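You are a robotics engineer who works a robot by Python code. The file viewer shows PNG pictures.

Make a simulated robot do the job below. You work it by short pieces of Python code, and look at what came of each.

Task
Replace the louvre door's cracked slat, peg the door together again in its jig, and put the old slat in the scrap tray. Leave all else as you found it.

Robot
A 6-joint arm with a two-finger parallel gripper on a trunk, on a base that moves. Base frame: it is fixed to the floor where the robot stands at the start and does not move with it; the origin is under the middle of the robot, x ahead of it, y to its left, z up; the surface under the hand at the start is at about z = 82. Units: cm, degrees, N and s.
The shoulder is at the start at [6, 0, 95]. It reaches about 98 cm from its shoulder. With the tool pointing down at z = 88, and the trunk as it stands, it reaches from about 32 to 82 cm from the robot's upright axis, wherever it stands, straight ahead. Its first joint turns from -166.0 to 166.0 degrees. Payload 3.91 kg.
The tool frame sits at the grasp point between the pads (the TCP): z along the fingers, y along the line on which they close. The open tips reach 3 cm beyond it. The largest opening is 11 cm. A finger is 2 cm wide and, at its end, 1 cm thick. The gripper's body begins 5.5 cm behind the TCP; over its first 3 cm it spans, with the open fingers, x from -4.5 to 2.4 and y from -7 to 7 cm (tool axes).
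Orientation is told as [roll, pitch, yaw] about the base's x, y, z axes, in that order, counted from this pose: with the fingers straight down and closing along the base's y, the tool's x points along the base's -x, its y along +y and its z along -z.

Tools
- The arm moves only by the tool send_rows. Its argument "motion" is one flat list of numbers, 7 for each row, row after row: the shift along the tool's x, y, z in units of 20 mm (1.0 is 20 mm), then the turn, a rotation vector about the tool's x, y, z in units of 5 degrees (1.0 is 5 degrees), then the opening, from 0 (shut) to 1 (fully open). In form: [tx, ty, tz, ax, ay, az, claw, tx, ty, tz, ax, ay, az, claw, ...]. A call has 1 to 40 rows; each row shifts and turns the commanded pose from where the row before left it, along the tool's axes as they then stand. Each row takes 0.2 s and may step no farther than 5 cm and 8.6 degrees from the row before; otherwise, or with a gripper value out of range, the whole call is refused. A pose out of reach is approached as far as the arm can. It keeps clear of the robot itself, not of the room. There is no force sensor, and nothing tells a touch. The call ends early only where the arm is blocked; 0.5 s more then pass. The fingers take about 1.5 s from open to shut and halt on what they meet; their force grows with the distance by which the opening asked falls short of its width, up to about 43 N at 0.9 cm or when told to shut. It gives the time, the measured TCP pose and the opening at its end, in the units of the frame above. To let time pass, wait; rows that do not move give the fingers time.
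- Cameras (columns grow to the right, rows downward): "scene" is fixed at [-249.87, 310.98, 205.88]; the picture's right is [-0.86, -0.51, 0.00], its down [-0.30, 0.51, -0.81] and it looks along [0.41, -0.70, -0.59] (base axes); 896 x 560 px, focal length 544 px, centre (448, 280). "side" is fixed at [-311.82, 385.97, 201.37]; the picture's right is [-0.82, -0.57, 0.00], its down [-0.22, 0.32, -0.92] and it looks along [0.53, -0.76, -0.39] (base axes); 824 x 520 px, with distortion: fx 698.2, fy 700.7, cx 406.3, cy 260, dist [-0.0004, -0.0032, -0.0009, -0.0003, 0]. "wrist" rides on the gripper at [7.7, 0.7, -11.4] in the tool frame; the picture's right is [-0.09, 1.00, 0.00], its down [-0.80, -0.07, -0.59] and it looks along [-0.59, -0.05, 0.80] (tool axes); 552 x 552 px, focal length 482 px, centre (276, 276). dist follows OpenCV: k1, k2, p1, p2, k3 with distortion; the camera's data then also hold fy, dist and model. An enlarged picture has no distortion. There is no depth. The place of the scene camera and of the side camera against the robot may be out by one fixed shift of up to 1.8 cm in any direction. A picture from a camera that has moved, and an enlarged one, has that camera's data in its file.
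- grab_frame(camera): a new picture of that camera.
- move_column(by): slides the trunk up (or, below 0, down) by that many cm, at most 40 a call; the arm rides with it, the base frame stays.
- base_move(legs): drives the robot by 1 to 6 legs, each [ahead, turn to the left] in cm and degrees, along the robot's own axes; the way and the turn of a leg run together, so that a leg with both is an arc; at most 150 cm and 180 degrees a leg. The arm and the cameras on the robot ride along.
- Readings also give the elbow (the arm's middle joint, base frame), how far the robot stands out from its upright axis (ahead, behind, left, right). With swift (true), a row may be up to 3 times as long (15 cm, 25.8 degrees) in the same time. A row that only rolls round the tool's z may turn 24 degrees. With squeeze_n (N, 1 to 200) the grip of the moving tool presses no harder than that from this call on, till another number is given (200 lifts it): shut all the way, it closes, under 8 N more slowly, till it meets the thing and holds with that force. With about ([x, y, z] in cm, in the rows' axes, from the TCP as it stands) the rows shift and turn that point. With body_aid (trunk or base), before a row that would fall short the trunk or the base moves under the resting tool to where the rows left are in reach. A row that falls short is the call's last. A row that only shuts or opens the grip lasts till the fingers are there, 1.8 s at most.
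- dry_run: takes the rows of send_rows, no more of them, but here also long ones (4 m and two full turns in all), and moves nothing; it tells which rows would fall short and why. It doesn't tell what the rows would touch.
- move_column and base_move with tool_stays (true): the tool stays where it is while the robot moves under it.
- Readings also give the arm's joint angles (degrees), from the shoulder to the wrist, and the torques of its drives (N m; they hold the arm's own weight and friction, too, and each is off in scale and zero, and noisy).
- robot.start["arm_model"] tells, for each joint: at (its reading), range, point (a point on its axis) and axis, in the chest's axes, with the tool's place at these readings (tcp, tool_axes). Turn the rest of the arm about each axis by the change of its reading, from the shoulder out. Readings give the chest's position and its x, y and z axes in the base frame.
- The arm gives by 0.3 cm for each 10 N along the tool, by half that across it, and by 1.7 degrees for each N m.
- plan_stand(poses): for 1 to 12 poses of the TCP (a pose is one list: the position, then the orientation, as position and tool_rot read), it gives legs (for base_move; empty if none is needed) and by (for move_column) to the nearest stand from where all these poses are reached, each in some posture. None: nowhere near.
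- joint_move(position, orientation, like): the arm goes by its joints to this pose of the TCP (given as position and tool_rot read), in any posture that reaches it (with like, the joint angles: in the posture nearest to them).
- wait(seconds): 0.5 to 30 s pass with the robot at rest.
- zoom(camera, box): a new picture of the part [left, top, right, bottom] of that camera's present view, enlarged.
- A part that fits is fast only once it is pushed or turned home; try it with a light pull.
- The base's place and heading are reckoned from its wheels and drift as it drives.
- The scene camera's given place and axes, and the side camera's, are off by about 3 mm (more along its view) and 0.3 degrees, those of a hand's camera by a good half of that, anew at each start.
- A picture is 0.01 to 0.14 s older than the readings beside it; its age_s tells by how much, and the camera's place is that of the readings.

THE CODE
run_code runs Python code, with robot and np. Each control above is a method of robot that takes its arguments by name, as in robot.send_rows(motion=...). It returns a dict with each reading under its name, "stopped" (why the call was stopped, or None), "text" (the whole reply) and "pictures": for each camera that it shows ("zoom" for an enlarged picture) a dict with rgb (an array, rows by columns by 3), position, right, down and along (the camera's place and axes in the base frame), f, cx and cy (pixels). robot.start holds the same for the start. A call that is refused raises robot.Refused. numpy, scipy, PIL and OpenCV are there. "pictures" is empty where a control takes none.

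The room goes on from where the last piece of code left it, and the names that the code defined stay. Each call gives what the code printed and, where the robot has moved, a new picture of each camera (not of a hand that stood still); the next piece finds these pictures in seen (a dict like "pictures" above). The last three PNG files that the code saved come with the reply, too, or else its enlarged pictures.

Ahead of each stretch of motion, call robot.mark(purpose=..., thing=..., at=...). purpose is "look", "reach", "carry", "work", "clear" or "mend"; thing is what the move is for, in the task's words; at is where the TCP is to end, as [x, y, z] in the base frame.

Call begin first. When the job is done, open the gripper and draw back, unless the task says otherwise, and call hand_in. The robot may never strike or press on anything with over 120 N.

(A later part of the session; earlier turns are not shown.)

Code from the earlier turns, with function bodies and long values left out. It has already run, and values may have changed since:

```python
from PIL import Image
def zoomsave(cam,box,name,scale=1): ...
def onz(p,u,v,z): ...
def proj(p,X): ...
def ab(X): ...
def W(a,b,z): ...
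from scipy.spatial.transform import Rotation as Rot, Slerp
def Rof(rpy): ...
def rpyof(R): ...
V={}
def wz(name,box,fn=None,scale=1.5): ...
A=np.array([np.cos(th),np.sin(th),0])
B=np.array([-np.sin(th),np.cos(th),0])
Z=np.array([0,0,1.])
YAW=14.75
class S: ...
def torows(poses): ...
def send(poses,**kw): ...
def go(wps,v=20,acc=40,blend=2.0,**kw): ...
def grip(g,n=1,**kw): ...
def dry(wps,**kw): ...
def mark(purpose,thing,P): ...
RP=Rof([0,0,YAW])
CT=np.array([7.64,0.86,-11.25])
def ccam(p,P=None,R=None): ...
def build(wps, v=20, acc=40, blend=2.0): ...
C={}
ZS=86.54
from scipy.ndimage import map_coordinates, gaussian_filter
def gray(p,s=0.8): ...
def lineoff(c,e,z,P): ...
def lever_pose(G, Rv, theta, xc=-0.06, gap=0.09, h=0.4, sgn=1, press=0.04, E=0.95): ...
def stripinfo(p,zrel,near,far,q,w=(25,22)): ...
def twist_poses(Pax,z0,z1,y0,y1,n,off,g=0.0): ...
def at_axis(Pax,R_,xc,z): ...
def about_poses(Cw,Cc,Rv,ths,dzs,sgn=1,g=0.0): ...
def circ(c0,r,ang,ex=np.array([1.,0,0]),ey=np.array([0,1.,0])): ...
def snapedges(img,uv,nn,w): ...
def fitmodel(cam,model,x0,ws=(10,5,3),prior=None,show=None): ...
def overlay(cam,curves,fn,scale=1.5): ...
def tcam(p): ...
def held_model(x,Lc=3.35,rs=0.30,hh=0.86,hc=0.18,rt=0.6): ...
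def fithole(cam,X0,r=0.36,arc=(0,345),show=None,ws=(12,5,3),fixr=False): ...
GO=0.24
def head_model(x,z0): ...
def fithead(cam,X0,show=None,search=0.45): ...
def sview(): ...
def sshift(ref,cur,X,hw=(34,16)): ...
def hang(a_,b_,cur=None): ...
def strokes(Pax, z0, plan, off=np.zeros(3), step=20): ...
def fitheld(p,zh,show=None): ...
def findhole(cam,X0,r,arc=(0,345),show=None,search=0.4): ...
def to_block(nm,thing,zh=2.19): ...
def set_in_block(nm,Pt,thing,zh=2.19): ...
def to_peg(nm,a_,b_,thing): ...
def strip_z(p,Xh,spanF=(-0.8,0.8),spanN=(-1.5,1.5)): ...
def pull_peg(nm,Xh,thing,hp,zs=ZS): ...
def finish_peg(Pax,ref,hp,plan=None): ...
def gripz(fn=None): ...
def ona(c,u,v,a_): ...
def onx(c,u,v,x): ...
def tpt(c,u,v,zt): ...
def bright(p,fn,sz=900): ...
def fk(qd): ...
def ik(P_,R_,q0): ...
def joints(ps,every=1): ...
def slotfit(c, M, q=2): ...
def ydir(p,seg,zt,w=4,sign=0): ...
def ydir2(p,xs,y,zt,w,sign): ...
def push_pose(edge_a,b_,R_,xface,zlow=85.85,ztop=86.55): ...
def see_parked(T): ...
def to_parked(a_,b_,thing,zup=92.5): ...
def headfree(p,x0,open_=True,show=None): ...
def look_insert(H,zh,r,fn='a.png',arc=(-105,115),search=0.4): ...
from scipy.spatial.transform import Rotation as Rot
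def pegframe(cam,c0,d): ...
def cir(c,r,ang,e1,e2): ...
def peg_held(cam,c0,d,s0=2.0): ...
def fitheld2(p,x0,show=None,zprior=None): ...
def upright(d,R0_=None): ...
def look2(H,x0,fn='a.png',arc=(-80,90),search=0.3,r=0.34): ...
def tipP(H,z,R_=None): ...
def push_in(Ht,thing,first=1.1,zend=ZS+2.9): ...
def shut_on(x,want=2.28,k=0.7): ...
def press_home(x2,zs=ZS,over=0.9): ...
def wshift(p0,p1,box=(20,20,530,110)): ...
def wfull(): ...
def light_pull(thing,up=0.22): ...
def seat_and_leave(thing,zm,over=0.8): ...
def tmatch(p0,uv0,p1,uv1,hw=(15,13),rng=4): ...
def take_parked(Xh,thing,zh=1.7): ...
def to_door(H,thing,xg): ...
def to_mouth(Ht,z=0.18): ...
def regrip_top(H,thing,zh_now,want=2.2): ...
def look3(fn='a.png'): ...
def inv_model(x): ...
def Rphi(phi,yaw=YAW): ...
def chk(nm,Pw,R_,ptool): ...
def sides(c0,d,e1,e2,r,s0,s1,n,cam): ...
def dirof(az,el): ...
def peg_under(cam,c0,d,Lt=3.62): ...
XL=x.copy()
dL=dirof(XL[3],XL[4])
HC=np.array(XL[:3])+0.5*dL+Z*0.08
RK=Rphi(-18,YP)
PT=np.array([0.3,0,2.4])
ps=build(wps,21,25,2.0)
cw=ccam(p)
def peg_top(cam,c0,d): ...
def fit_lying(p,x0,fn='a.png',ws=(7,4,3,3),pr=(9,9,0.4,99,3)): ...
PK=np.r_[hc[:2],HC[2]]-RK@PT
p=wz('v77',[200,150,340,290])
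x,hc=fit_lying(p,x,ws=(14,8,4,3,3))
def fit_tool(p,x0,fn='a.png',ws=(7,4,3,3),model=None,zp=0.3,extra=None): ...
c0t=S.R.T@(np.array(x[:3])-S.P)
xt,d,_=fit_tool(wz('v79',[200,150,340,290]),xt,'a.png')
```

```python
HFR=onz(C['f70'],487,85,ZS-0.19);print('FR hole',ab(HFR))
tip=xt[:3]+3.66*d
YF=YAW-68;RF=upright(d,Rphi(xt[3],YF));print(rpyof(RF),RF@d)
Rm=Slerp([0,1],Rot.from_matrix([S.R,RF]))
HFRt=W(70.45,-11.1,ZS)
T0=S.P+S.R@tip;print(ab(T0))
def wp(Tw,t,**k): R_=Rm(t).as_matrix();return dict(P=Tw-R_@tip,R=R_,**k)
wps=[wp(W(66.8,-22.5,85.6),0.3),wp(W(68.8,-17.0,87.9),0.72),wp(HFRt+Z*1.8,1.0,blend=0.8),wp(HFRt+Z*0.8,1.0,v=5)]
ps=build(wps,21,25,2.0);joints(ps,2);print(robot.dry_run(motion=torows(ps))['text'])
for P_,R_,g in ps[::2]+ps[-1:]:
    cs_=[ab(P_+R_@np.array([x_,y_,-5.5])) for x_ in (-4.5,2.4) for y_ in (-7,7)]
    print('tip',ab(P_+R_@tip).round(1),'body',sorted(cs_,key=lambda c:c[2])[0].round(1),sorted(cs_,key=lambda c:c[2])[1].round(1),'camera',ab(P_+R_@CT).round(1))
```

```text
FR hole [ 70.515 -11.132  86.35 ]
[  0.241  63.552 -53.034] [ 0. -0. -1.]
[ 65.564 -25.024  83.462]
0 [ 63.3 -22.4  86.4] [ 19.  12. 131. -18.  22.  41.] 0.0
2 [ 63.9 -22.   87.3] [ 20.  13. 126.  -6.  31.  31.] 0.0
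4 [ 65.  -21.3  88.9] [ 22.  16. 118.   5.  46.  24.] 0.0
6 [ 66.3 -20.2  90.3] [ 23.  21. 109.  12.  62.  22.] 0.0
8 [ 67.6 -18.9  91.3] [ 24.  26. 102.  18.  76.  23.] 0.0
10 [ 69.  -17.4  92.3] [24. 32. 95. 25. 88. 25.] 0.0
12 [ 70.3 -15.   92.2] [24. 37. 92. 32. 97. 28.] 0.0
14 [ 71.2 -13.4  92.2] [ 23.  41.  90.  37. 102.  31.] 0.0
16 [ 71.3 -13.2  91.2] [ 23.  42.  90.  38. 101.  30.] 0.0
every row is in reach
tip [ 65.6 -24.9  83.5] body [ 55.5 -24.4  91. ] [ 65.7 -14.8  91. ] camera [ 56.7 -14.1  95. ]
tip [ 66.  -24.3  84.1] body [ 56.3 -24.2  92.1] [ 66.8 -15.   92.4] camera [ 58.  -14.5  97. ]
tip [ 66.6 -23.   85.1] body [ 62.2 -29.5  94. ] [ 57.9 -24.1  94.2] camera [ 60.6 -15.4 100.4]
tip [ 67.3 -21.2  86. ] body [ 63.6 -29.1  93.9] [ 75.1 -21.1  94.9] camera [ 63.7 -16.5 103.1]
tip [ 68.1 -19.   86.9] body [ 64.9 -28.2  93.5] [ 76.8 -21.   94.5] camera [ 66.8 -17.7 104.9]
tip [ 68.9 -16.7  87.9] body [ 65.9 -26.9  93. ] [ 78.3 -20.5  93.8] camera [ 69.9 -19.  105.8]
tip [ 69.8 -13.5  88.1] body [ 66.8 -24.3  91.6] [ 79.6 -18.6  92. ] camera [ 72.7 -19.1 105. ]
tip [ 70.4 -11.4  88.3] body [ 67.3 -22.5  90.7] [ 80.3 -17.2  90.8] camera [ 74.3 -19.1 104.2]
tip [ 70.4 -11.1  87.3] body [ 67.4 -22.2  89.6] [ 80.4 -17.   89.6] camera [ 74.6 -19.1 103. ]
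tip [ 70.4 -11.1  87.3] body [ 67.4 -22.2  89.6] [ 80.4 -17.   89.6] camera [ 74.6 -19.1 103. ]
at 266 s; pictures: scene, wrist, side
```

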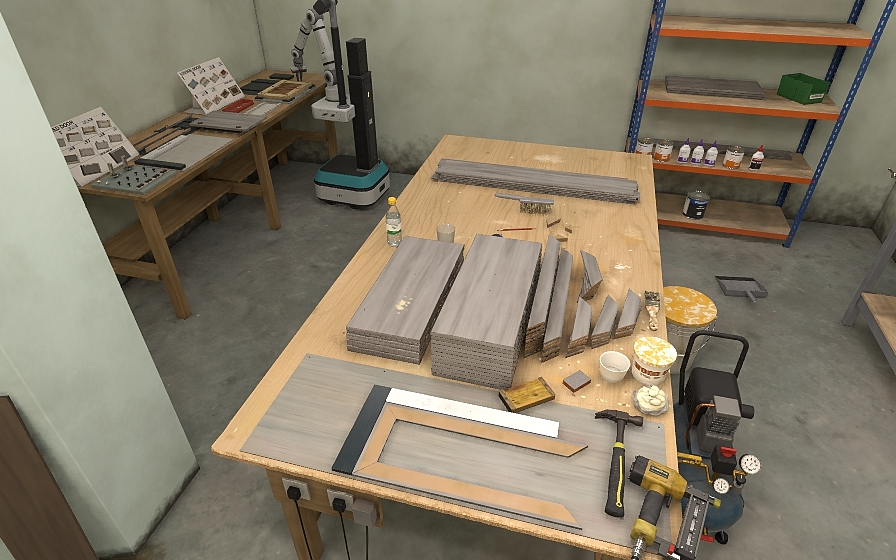

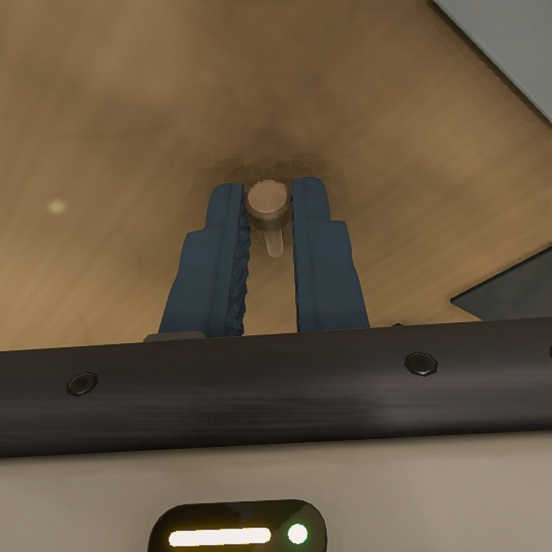

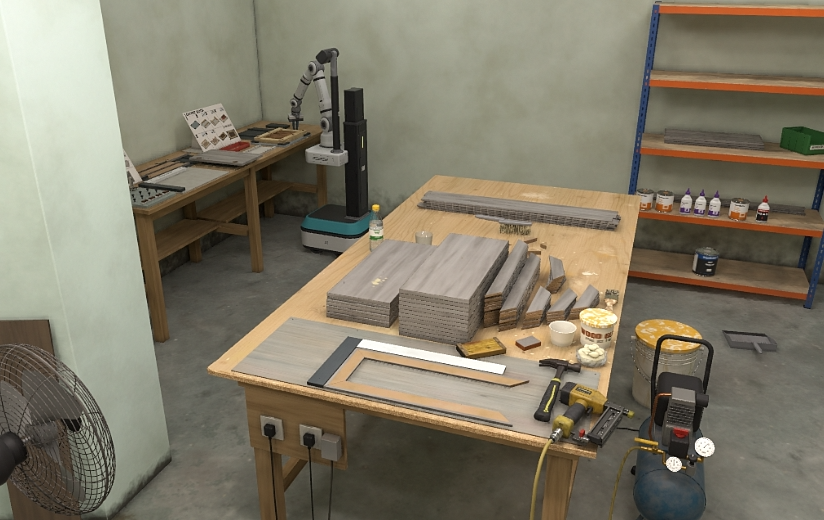

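```python
mark('carry','peg, into the far right hole',HFRt-Z*1.4-RF@tip)
send(ps)
p=wz('v80',[200,165,345,310]);xt,d,sh=fit_tool(p,xt,'a.png',zp=0.03)
cw=ccam(p);print(proj(cw,HFRt))
zoomsave('side',[270,118,300,137],'c.png',1.2);
```

```text
t 269.5 cmd [ 71.306 -13.201  91.192] meas [ 71.624 -13.418  91.24 ] d [ 0.318 -0.217  0.048] rot [0.1, 63.7, -53.1] w 1.39 stop None chest z 94.97 tq [1.09, -18.8, 0.03, -4.22, 0.86, 0.93, -0.07]
held [ 0.833 -0.007  2.122 63.553 -0.002] 0.25 head centre [ 0.386 -0.008  2.344] tip [-2.444 -0.014  3.752]
[296.832 379.978]
at 270 s; pictures: scene, wrist, side, a.png, c.png
```

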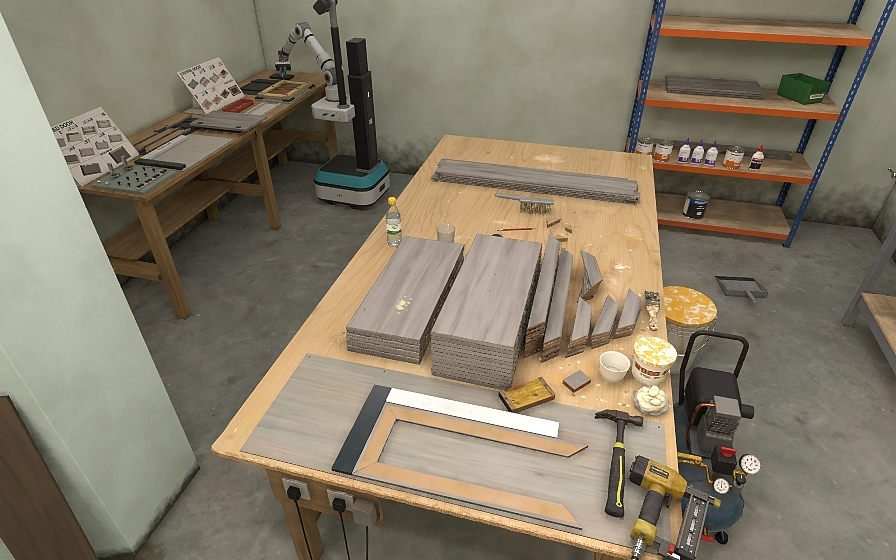

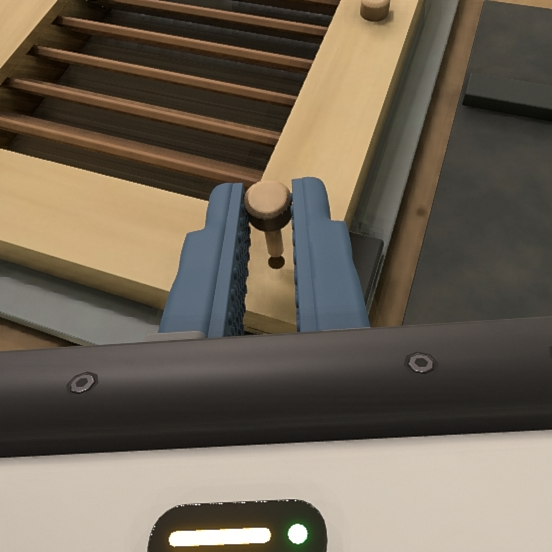

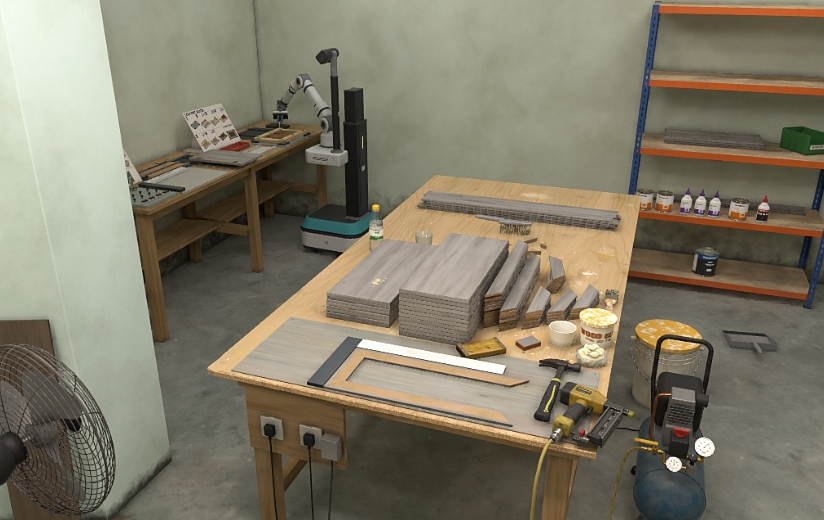

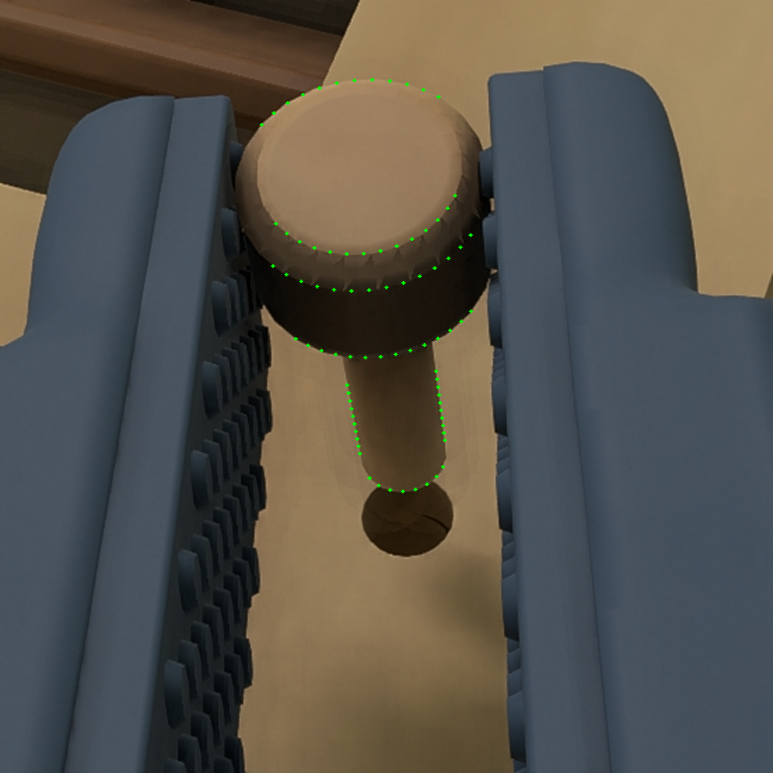

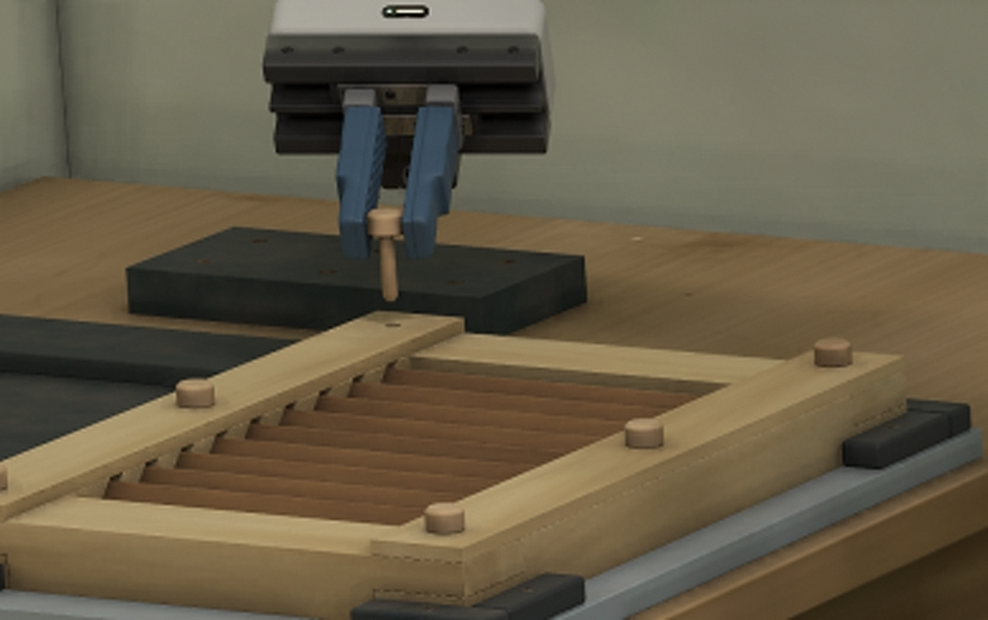

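```python
def findhole2(cam,X0,r=0.34,arc=(-130,130),show=None,search=0.3):
    img=np.asarray(cam['rgb']).astype(float);gm=0
    for i in range(3):
        gy,gx=np.gradient(gaussian_filter(img[:,:,i],1.5));gm=gm+gx**2+gy**2
    gm=np.sqrt(gm);gm=np.minimum(gm,np.percentile(gm,97))
    _,e1,e2=pegframe(cam,X0,Z)
    md=lambda x:[cir(np.array([x[0],x[1],X0[2]]),r,np.linspace(arc[0],arc[1],36),e1,e2)]
    def sc(x):
        uv=proj(cam,md(x)[0]);return np.sqrt(map_coordinates(gm,[uv[:,1]-.5,uv[:,0]-.5],order=1)).mean()
    g=max(((sc([X0[0]+dx,X0[1]+dy]),X0[0]+dx,X0[1]+dy) for dx in np.arange(-search,search+.01,.02) for dy in np.arange(-search,search+.01,.02)))
    x,rms=fitmodel(cam,md,g[1:],ws=(3,2),show=show)
    return np.array([x[0],x[1],X0[2]]),rms
def look4(H,arc=(-120,120),dz=None):
    global xt,d,tip
    p=wz('v81',[200,165,345,310]);xt,d,sh=fit_tool(p,xt,'a.png',zp=0.01);tip=xt[:3]+3.66*d
    dz=S.last['position'][2]+0.05-S.P[2] if dz is None else dz
    cw=ccam(p);Hh,rms=findhole2(cw,np.r_[H[:2],ZS-dz],arc=arc,show=sh);overlay(cw,sh,'a.png',1.4)
    Tw=S.P+S.R@tip;print('dz',round(dz,2),'tip',ab(Tw),'hole',ab(Hh),round(rms,2),'corr',ab(Hh-Tw))
    return Hh
Hh=look4(HFRt,dz=0.13)
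Ht=0.7*Hh+0.3*np.r_[HFRt[:2],Hh[2]]
go([dict(P=np.r_[Ht[:2],ZS+0.1]-S.R@tip)],v=2.0)
Hh=look4(Hh,arc=(-70,70))
zoomsave('side',[270,118,300,137],'c.png',1.2);
```

```text
held [ 0.833 -0.007  2.122 63.567 -0.002] 0.25 head centre [ 0.385 -0.008  2.345] tip [-2.444 -0.014  3.751]
dz 0.13 tip [ 70.45  -11.099  87.333] hole [ 70.315 -10.926  86.41 ] 0.02 corr [-0.135  0.173 -0.923]
t 270.3 cmd [ 71.212 -13.081  90.499] meas [ 71.561 -13.225  90.65 ] d [ 0.349 -0.145  0.151] rot [0.2, 63.7, -53.1] w 1.39 stop None chest z 94.97 tq [1.45, -18.63, -0.03, -4.76, 0.78, 0.91, 0.0]
held [ 0.834 -0.007  2.121 63.58  -0.002] 0.26 head centre [ 0.386 -0.008  2.344] tip [-2.444 -0.014  3.75 ]
dz 0.2 tip [ 70.356 -10.98   86.641] hole [ 70.343 -10.905  86.339] 0.01 corr [-0.013  0.074 -0.302]
at 270 s; pictures: scene, wrist, side, a.png, c.png
```

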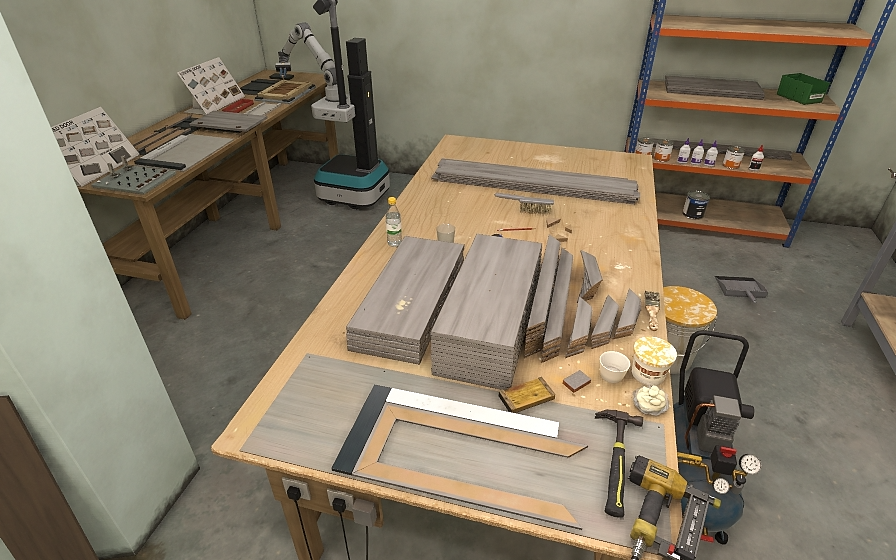

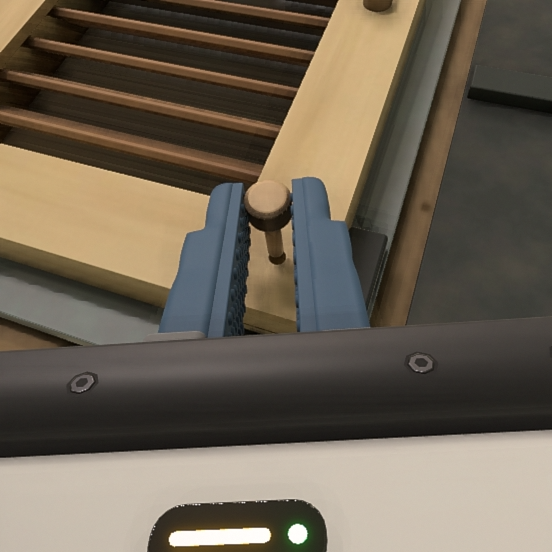

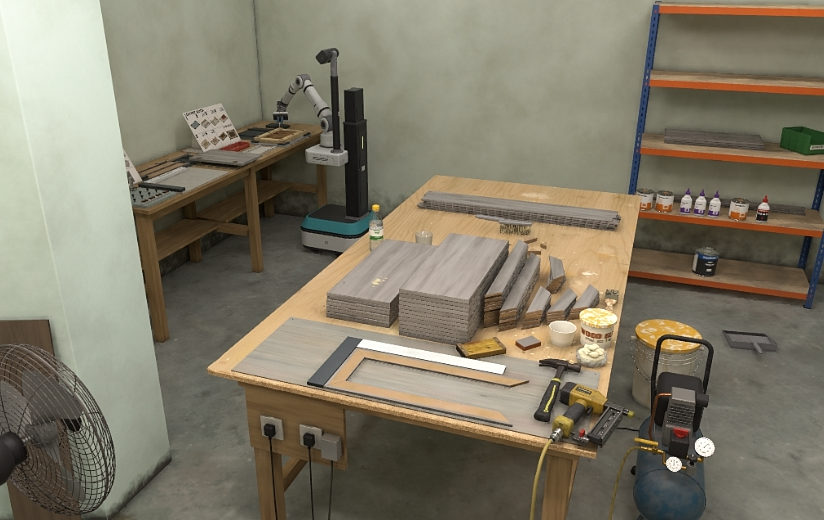

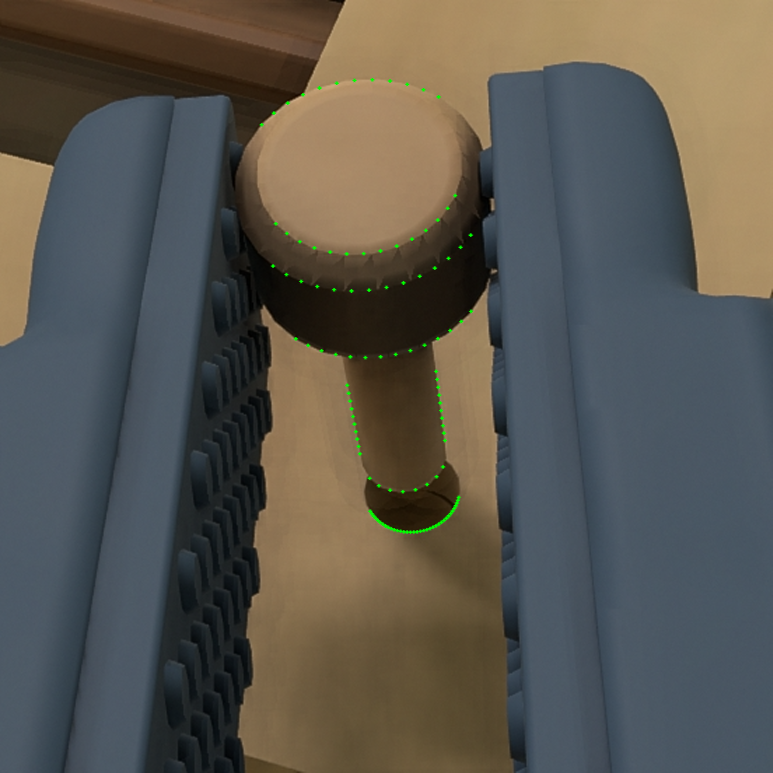

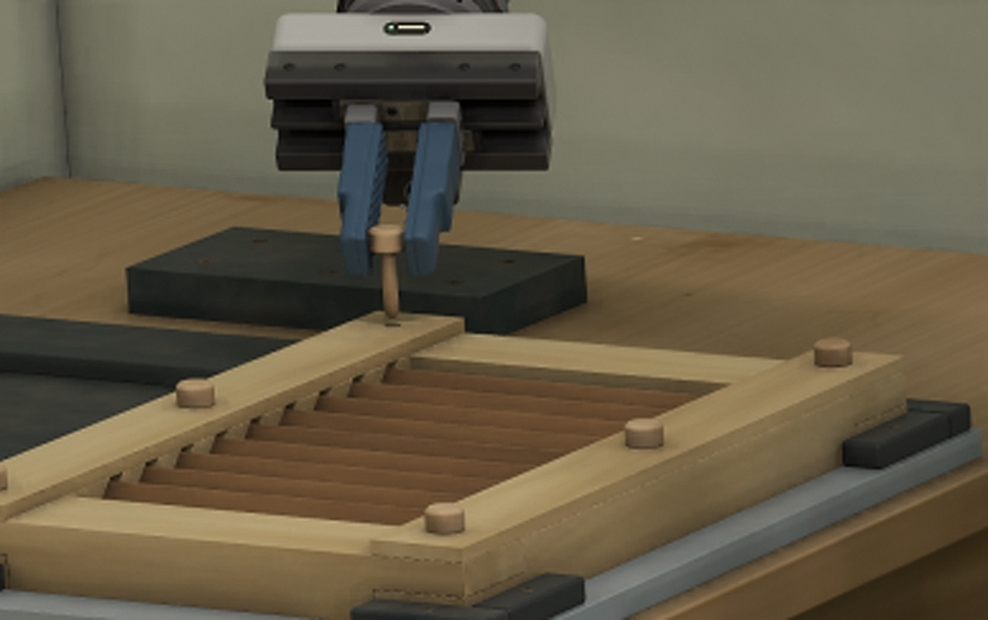

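```python
P1=S.P-0.012*A+0.07*B
send([(P1-Z*0.1,S.R,0.0),(P1-Z*0.33,S.R,0.0),(P1-Z*0.58,S.R,0.0)])
p=wz('v82',[200,165,345,310],'b.png',1.4)
zoomsave('side',[270,118,300,137],'c.png',1.2);
```

```text
t 271.3 cmd [ 71.2   -13.011  89.919] meas [ 71.419 -13.136  90.02 ] d [ 0.219 -0.126  0.101] rot [0.3, 63.6, -53.1] w 1.39 stop None chest z 94.97 tq [0.98, -19.09, 0.09, -3.72, 0.84, 1.02, -0.02]
at 271 s; pictures: scene, wrist, side, b.png, c.png
```

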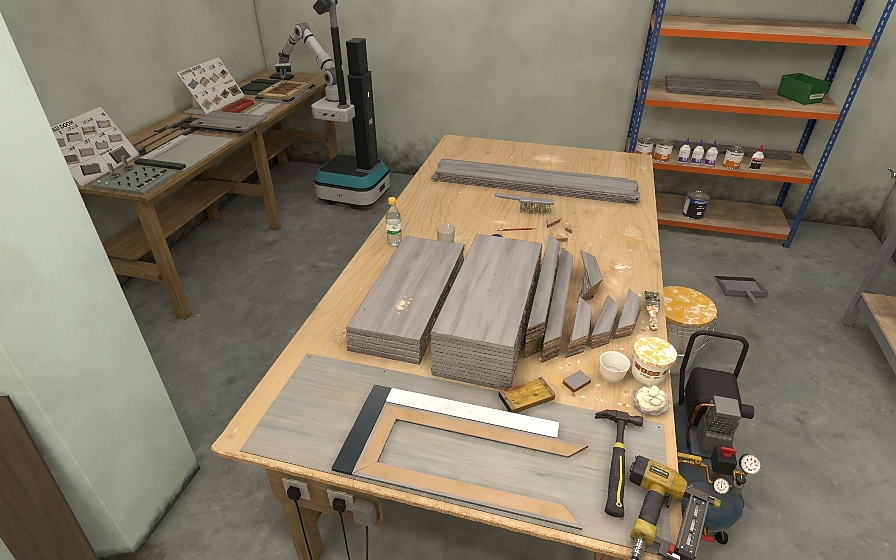

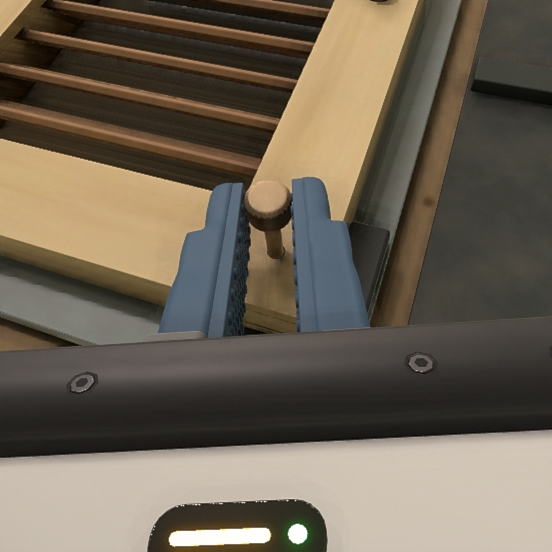

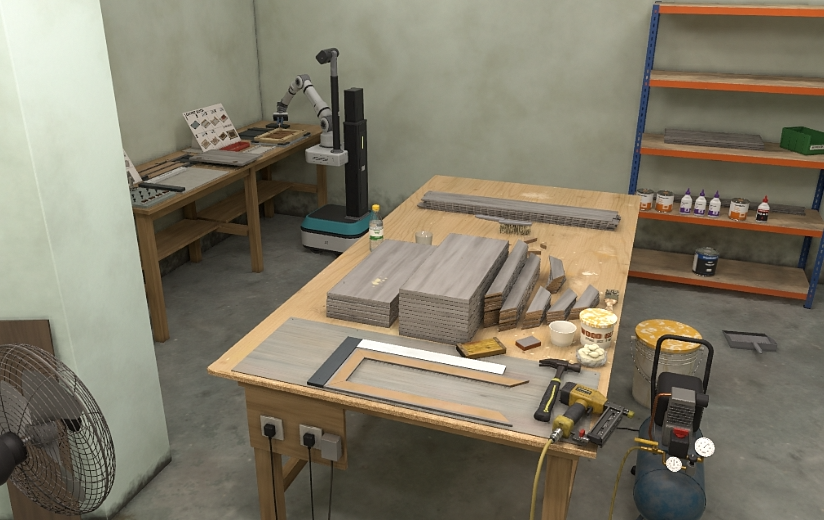

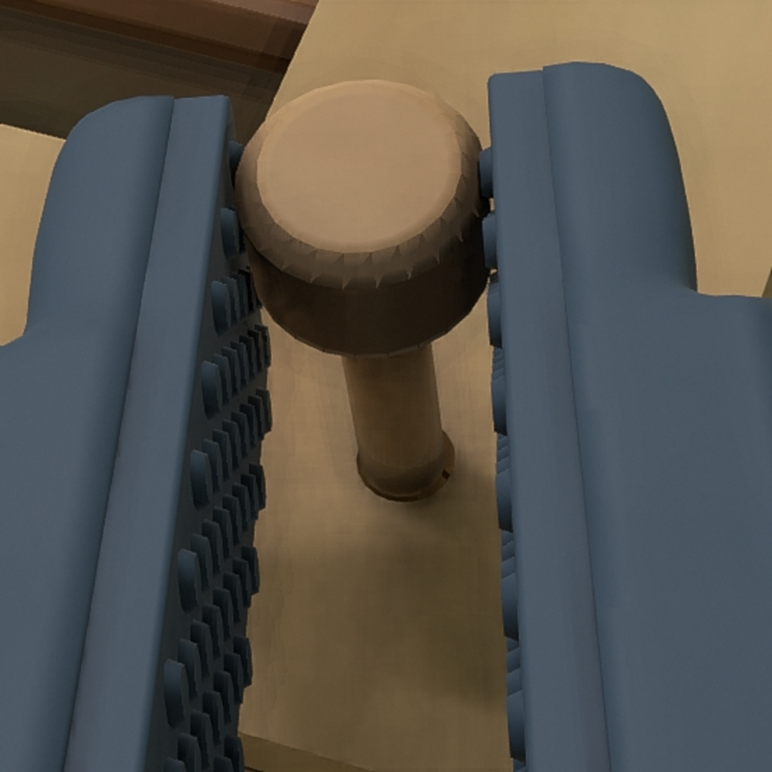

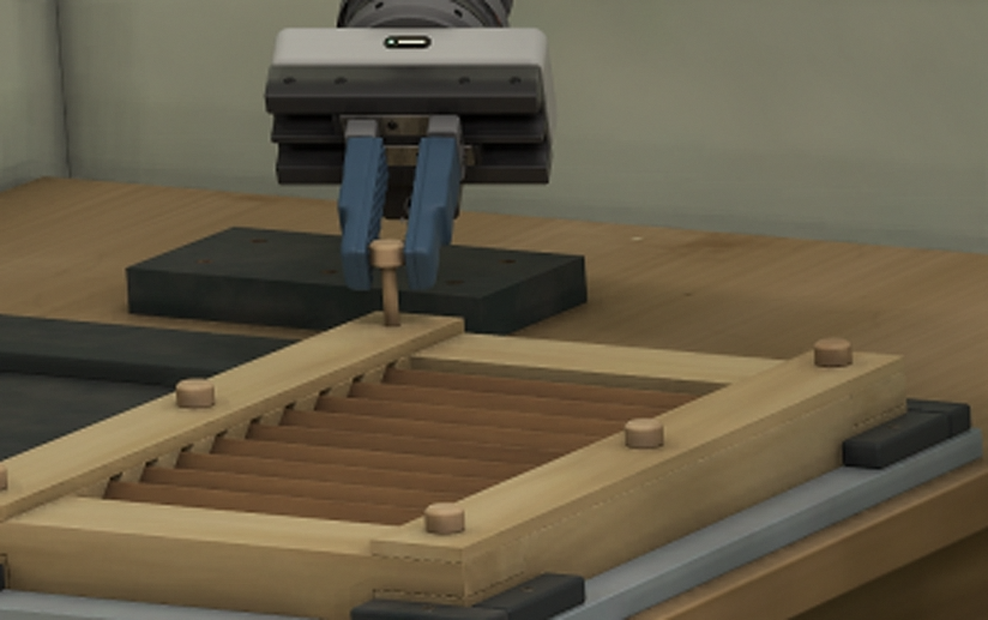

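```python
P1=S.P+0.02*A+0.01*B
mark('work','peg, into the far right hole',P1-Z*1.25)
send([(P1-Z*z,S.R,0.0) for z in (0.2,0.5,0.8,1.05,1.25)],squeeze_n=22)
p=wz('v83',[200,165,345,310],'b.png',1.4)
zoomsave('side',[270,118,300,137],'c.png',1.2);
```

```text
t 272.6 cmd [ 71.22  -13.001  88.669] meas [ 71.504 -13.324  88.93 ] d [ 0.284 -0.324  0.261] rot [-0.1, 63.8, -53.4] w 1.38 stop None chest z 94.98 tq [0.85, -17.84, -0.05, -4.36, 0.9, 0.05, -0.04]
at 273 s; pictures: scene, wrist, side, b.png, c.png
```

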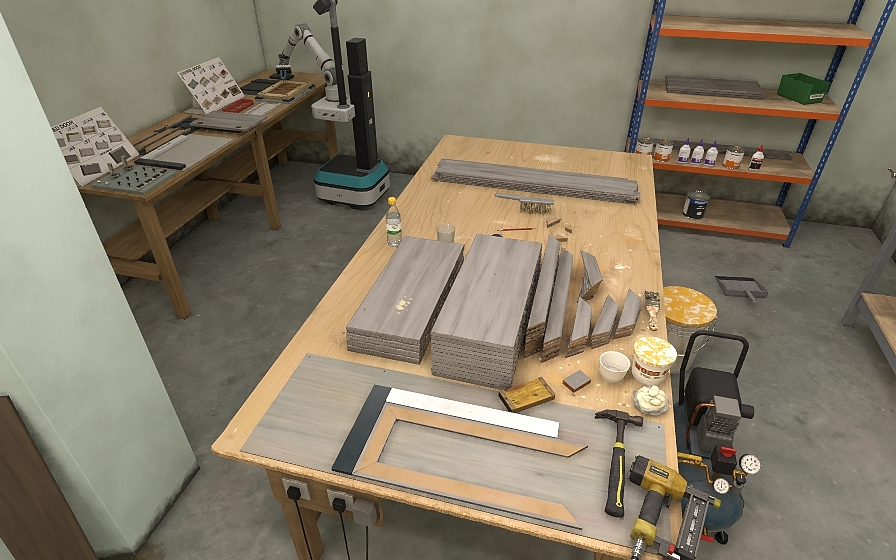

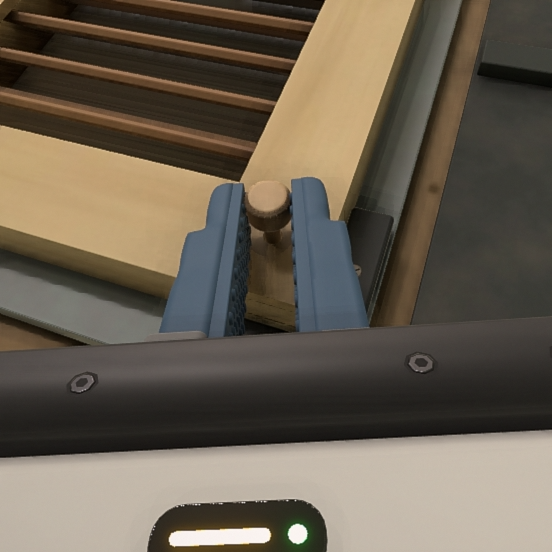

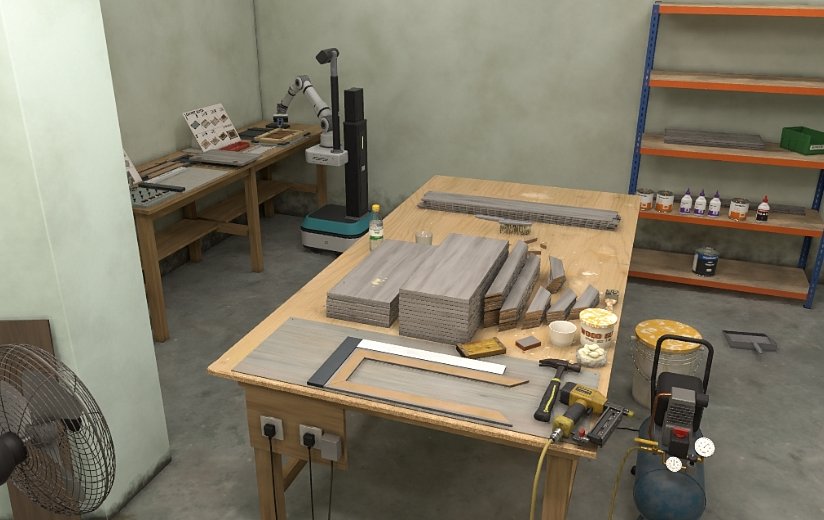

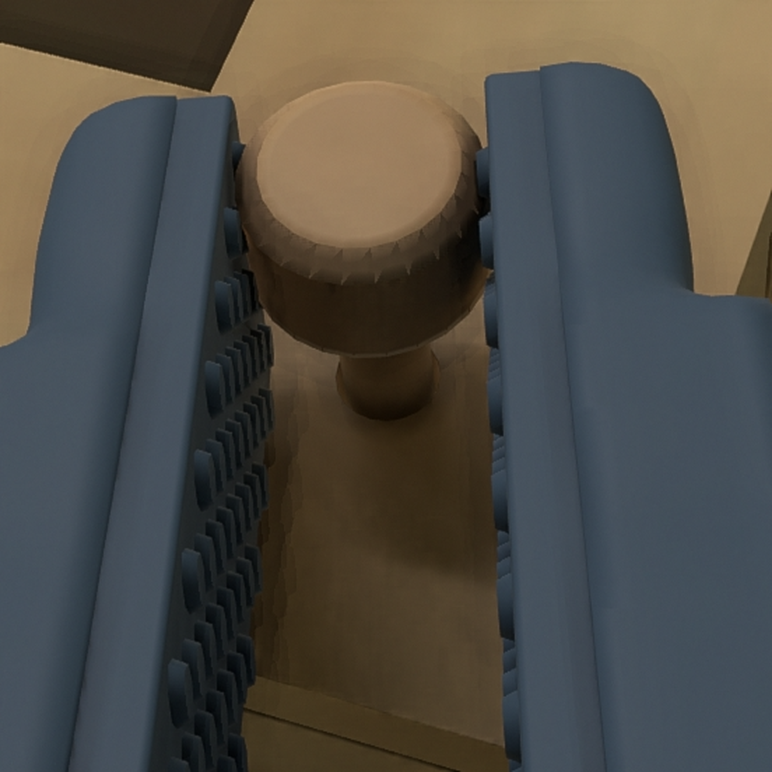

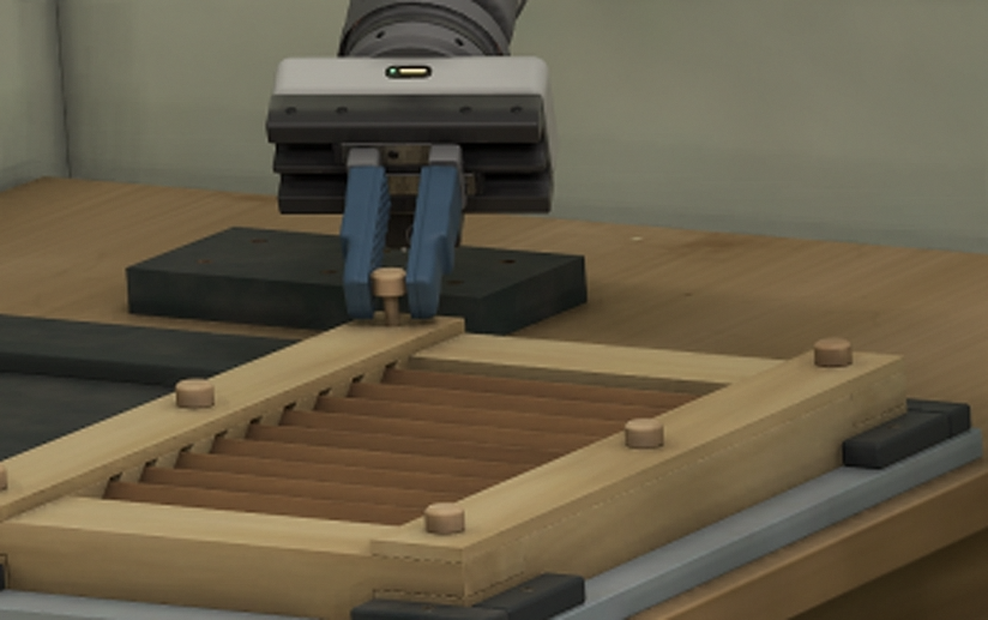

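```python
RP0=RP.copy();RP=Rof([0,0,YF])
ztop=(S.P+S.R@xt[:3])[2]+(S.last['position'][2]+0.05-S.P[2]);print(ztop)
HP=W(70.42,-11.07,ztop)
Rm=Slerp([0,1],Rot.from_matrix([S.R,RP]));FT=np.array([0,0,2.6]);F0=S.P+S.R@FT
def wq(Fw,t,**k): R_=Rm(t).as_matrix();return dict(P=Fw-R_@FT,R=R_,**k)
wps=[wq(F0+Z*1.6,0.08,v=9,blend=0.8),wq(HP+Z*1.6,0.55),wq(HP+Z*1.3,1.0,blend=0.8),dict(P=HP+Z*2.2,v=4)]
ps=[(S.P+Z*0.1,S.R.copy(),GO)];S_g=S.g;S.g=GO;ps+=build(wps,21,25,2.0);S.g=S_g
print([min((P_+R_@np.array([x_,0,3]))[2] for x_ in (-1,1)).round(2) for P_,R_,g in ps])
r=robot.dry_run(motion=torows(ps));print(r['text'])
mark('reach','far right peg, to press it home',HP+Z*2.2)
send(ps)
p=wz('h',[206,140,344,278]);sh=[];cw=ccam(p);X2,rms=fithead(cw,HP,None,0.4);o=S.R.T@(X2-S.P)
x,rms2=headfree(p,o,True,sh);print('head',ab(X2),rms,o,'free',x,rms2);overlay(cw,sh,'a.png',1.2)
```

```text
88.78163689007964
[np.float64(86.54), np.float64(86.81), np.float64(87.68), np.float64(88.14), np.float64(88.34), np.float64(88.65), np.float64(89.02), np.float64(89.43), np.float64(89.52), np.float64(89.51), np.float64(89.55), np.float64(89.61), np.float64(89.66), np.float64(89.3), np.float64(88.59), np.float64(87.98)]
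every row is in reach
t 276.6 cmd [ 70.42  -11.07   90.982] meas [ 70.819 -11.251  91.11 ] d [ 0.399 -0.181  0.128] rot [-0.1, -0.1, -53.3] w 2.68 stop None chest z 94.97 tq [1.26, -13.03, 0.04, -5.09, 0.28, 0.04, -0.01]
head [ 70.251 -10.839  88.782] 1.142913240003826 [ 0.277 -0.07   2.2  ] free [ 0.19  -0.088  2.375] 0.5053013714660262
at 277 s; pictures: scene, wrist, side, a.png
```

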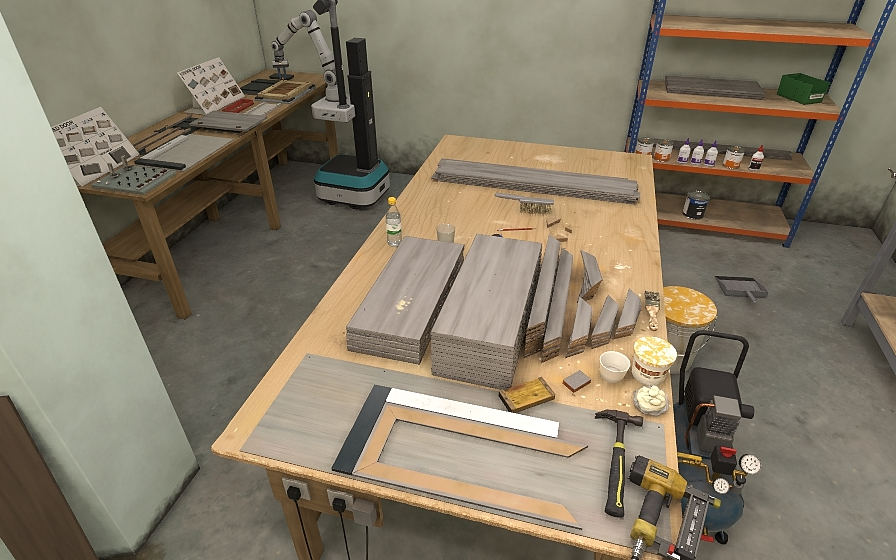

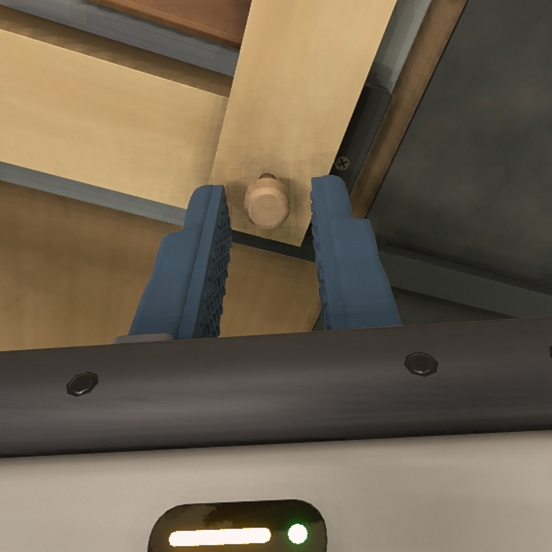

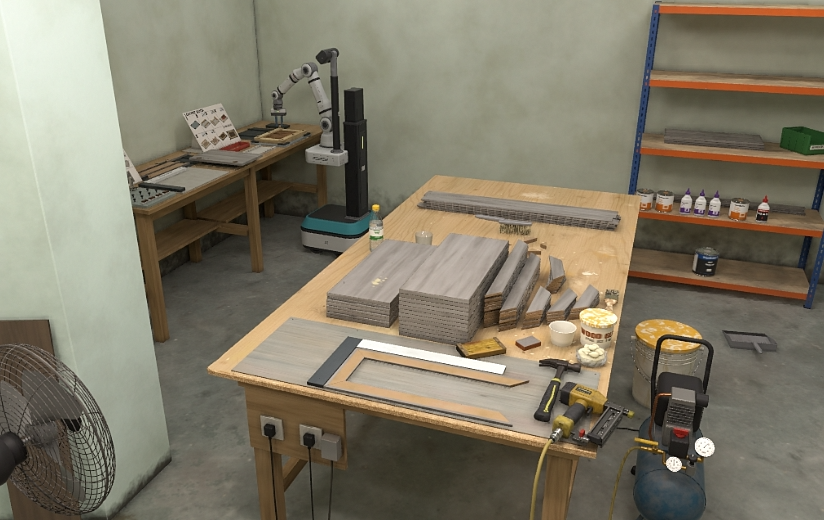

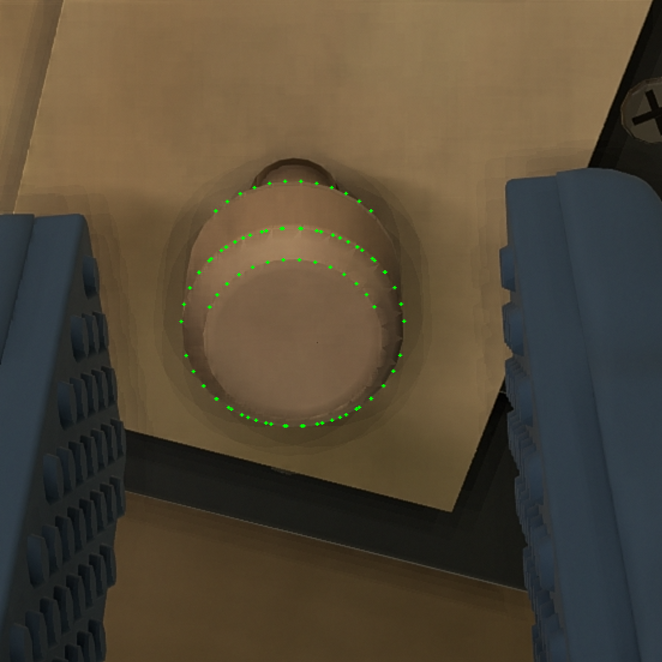

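```python
mark('work','far right peg, pressed home',np.r_[S.P[:2],ZS+3.2])
G=S.P+S.R@np.array([0.05,0.6*x[1],0.04])
send([(G,RP,0.0)]*3,squeeze_n=200)
p=wz('g',[215,140,335,260]);sh=[];x2,rms=headfree(p,[x[0]-0.05,0,2.33],False,sh);print('held',x2,rms);overlay(tcam(p),sh,'b.png',1.0)
assert 2.1<x2[2]<2.5
x3=press_home(np.r_[x2[:2],2.33],zs=86.5,over=1.1)
zoomsave('side',[270,118,300,137],'c.png',1.2);
```

```text
t 277.8 cmd [ 70.353 -11.043  90.942] meas [ 70.662 -11.179  91.15 ] d [ 0.31  -0.136  0.208] rot [0.0, -0.1, -53.3] w 1.33 stop None chest z 94.97 tq [1.36, -12.97, -0.15, -5.07, 0.22, 0.19, 0.03]
held [ 0.156 -0.007  2.4  ] 0.6321370015247498
t 279.4 cmd [ 70.353 -11.043  88.63 ] meas [ 70.627 -11.273  89.48 ] d [ 0.275 -0.23   0.85 ] rot [0.2, -0.5, -53.2] w 1.34 stop None chest z 94.99 tq [0.73, -5.24, -0.03, 0.31, 0.39, 0.43, 0.03]
pressed [0.273 0.023 2.105] 1.2090152054146213 head top by readings 87.425292200902
at 279 s; pictures: scene, wrist, side, b.png, a.png, c.png
```

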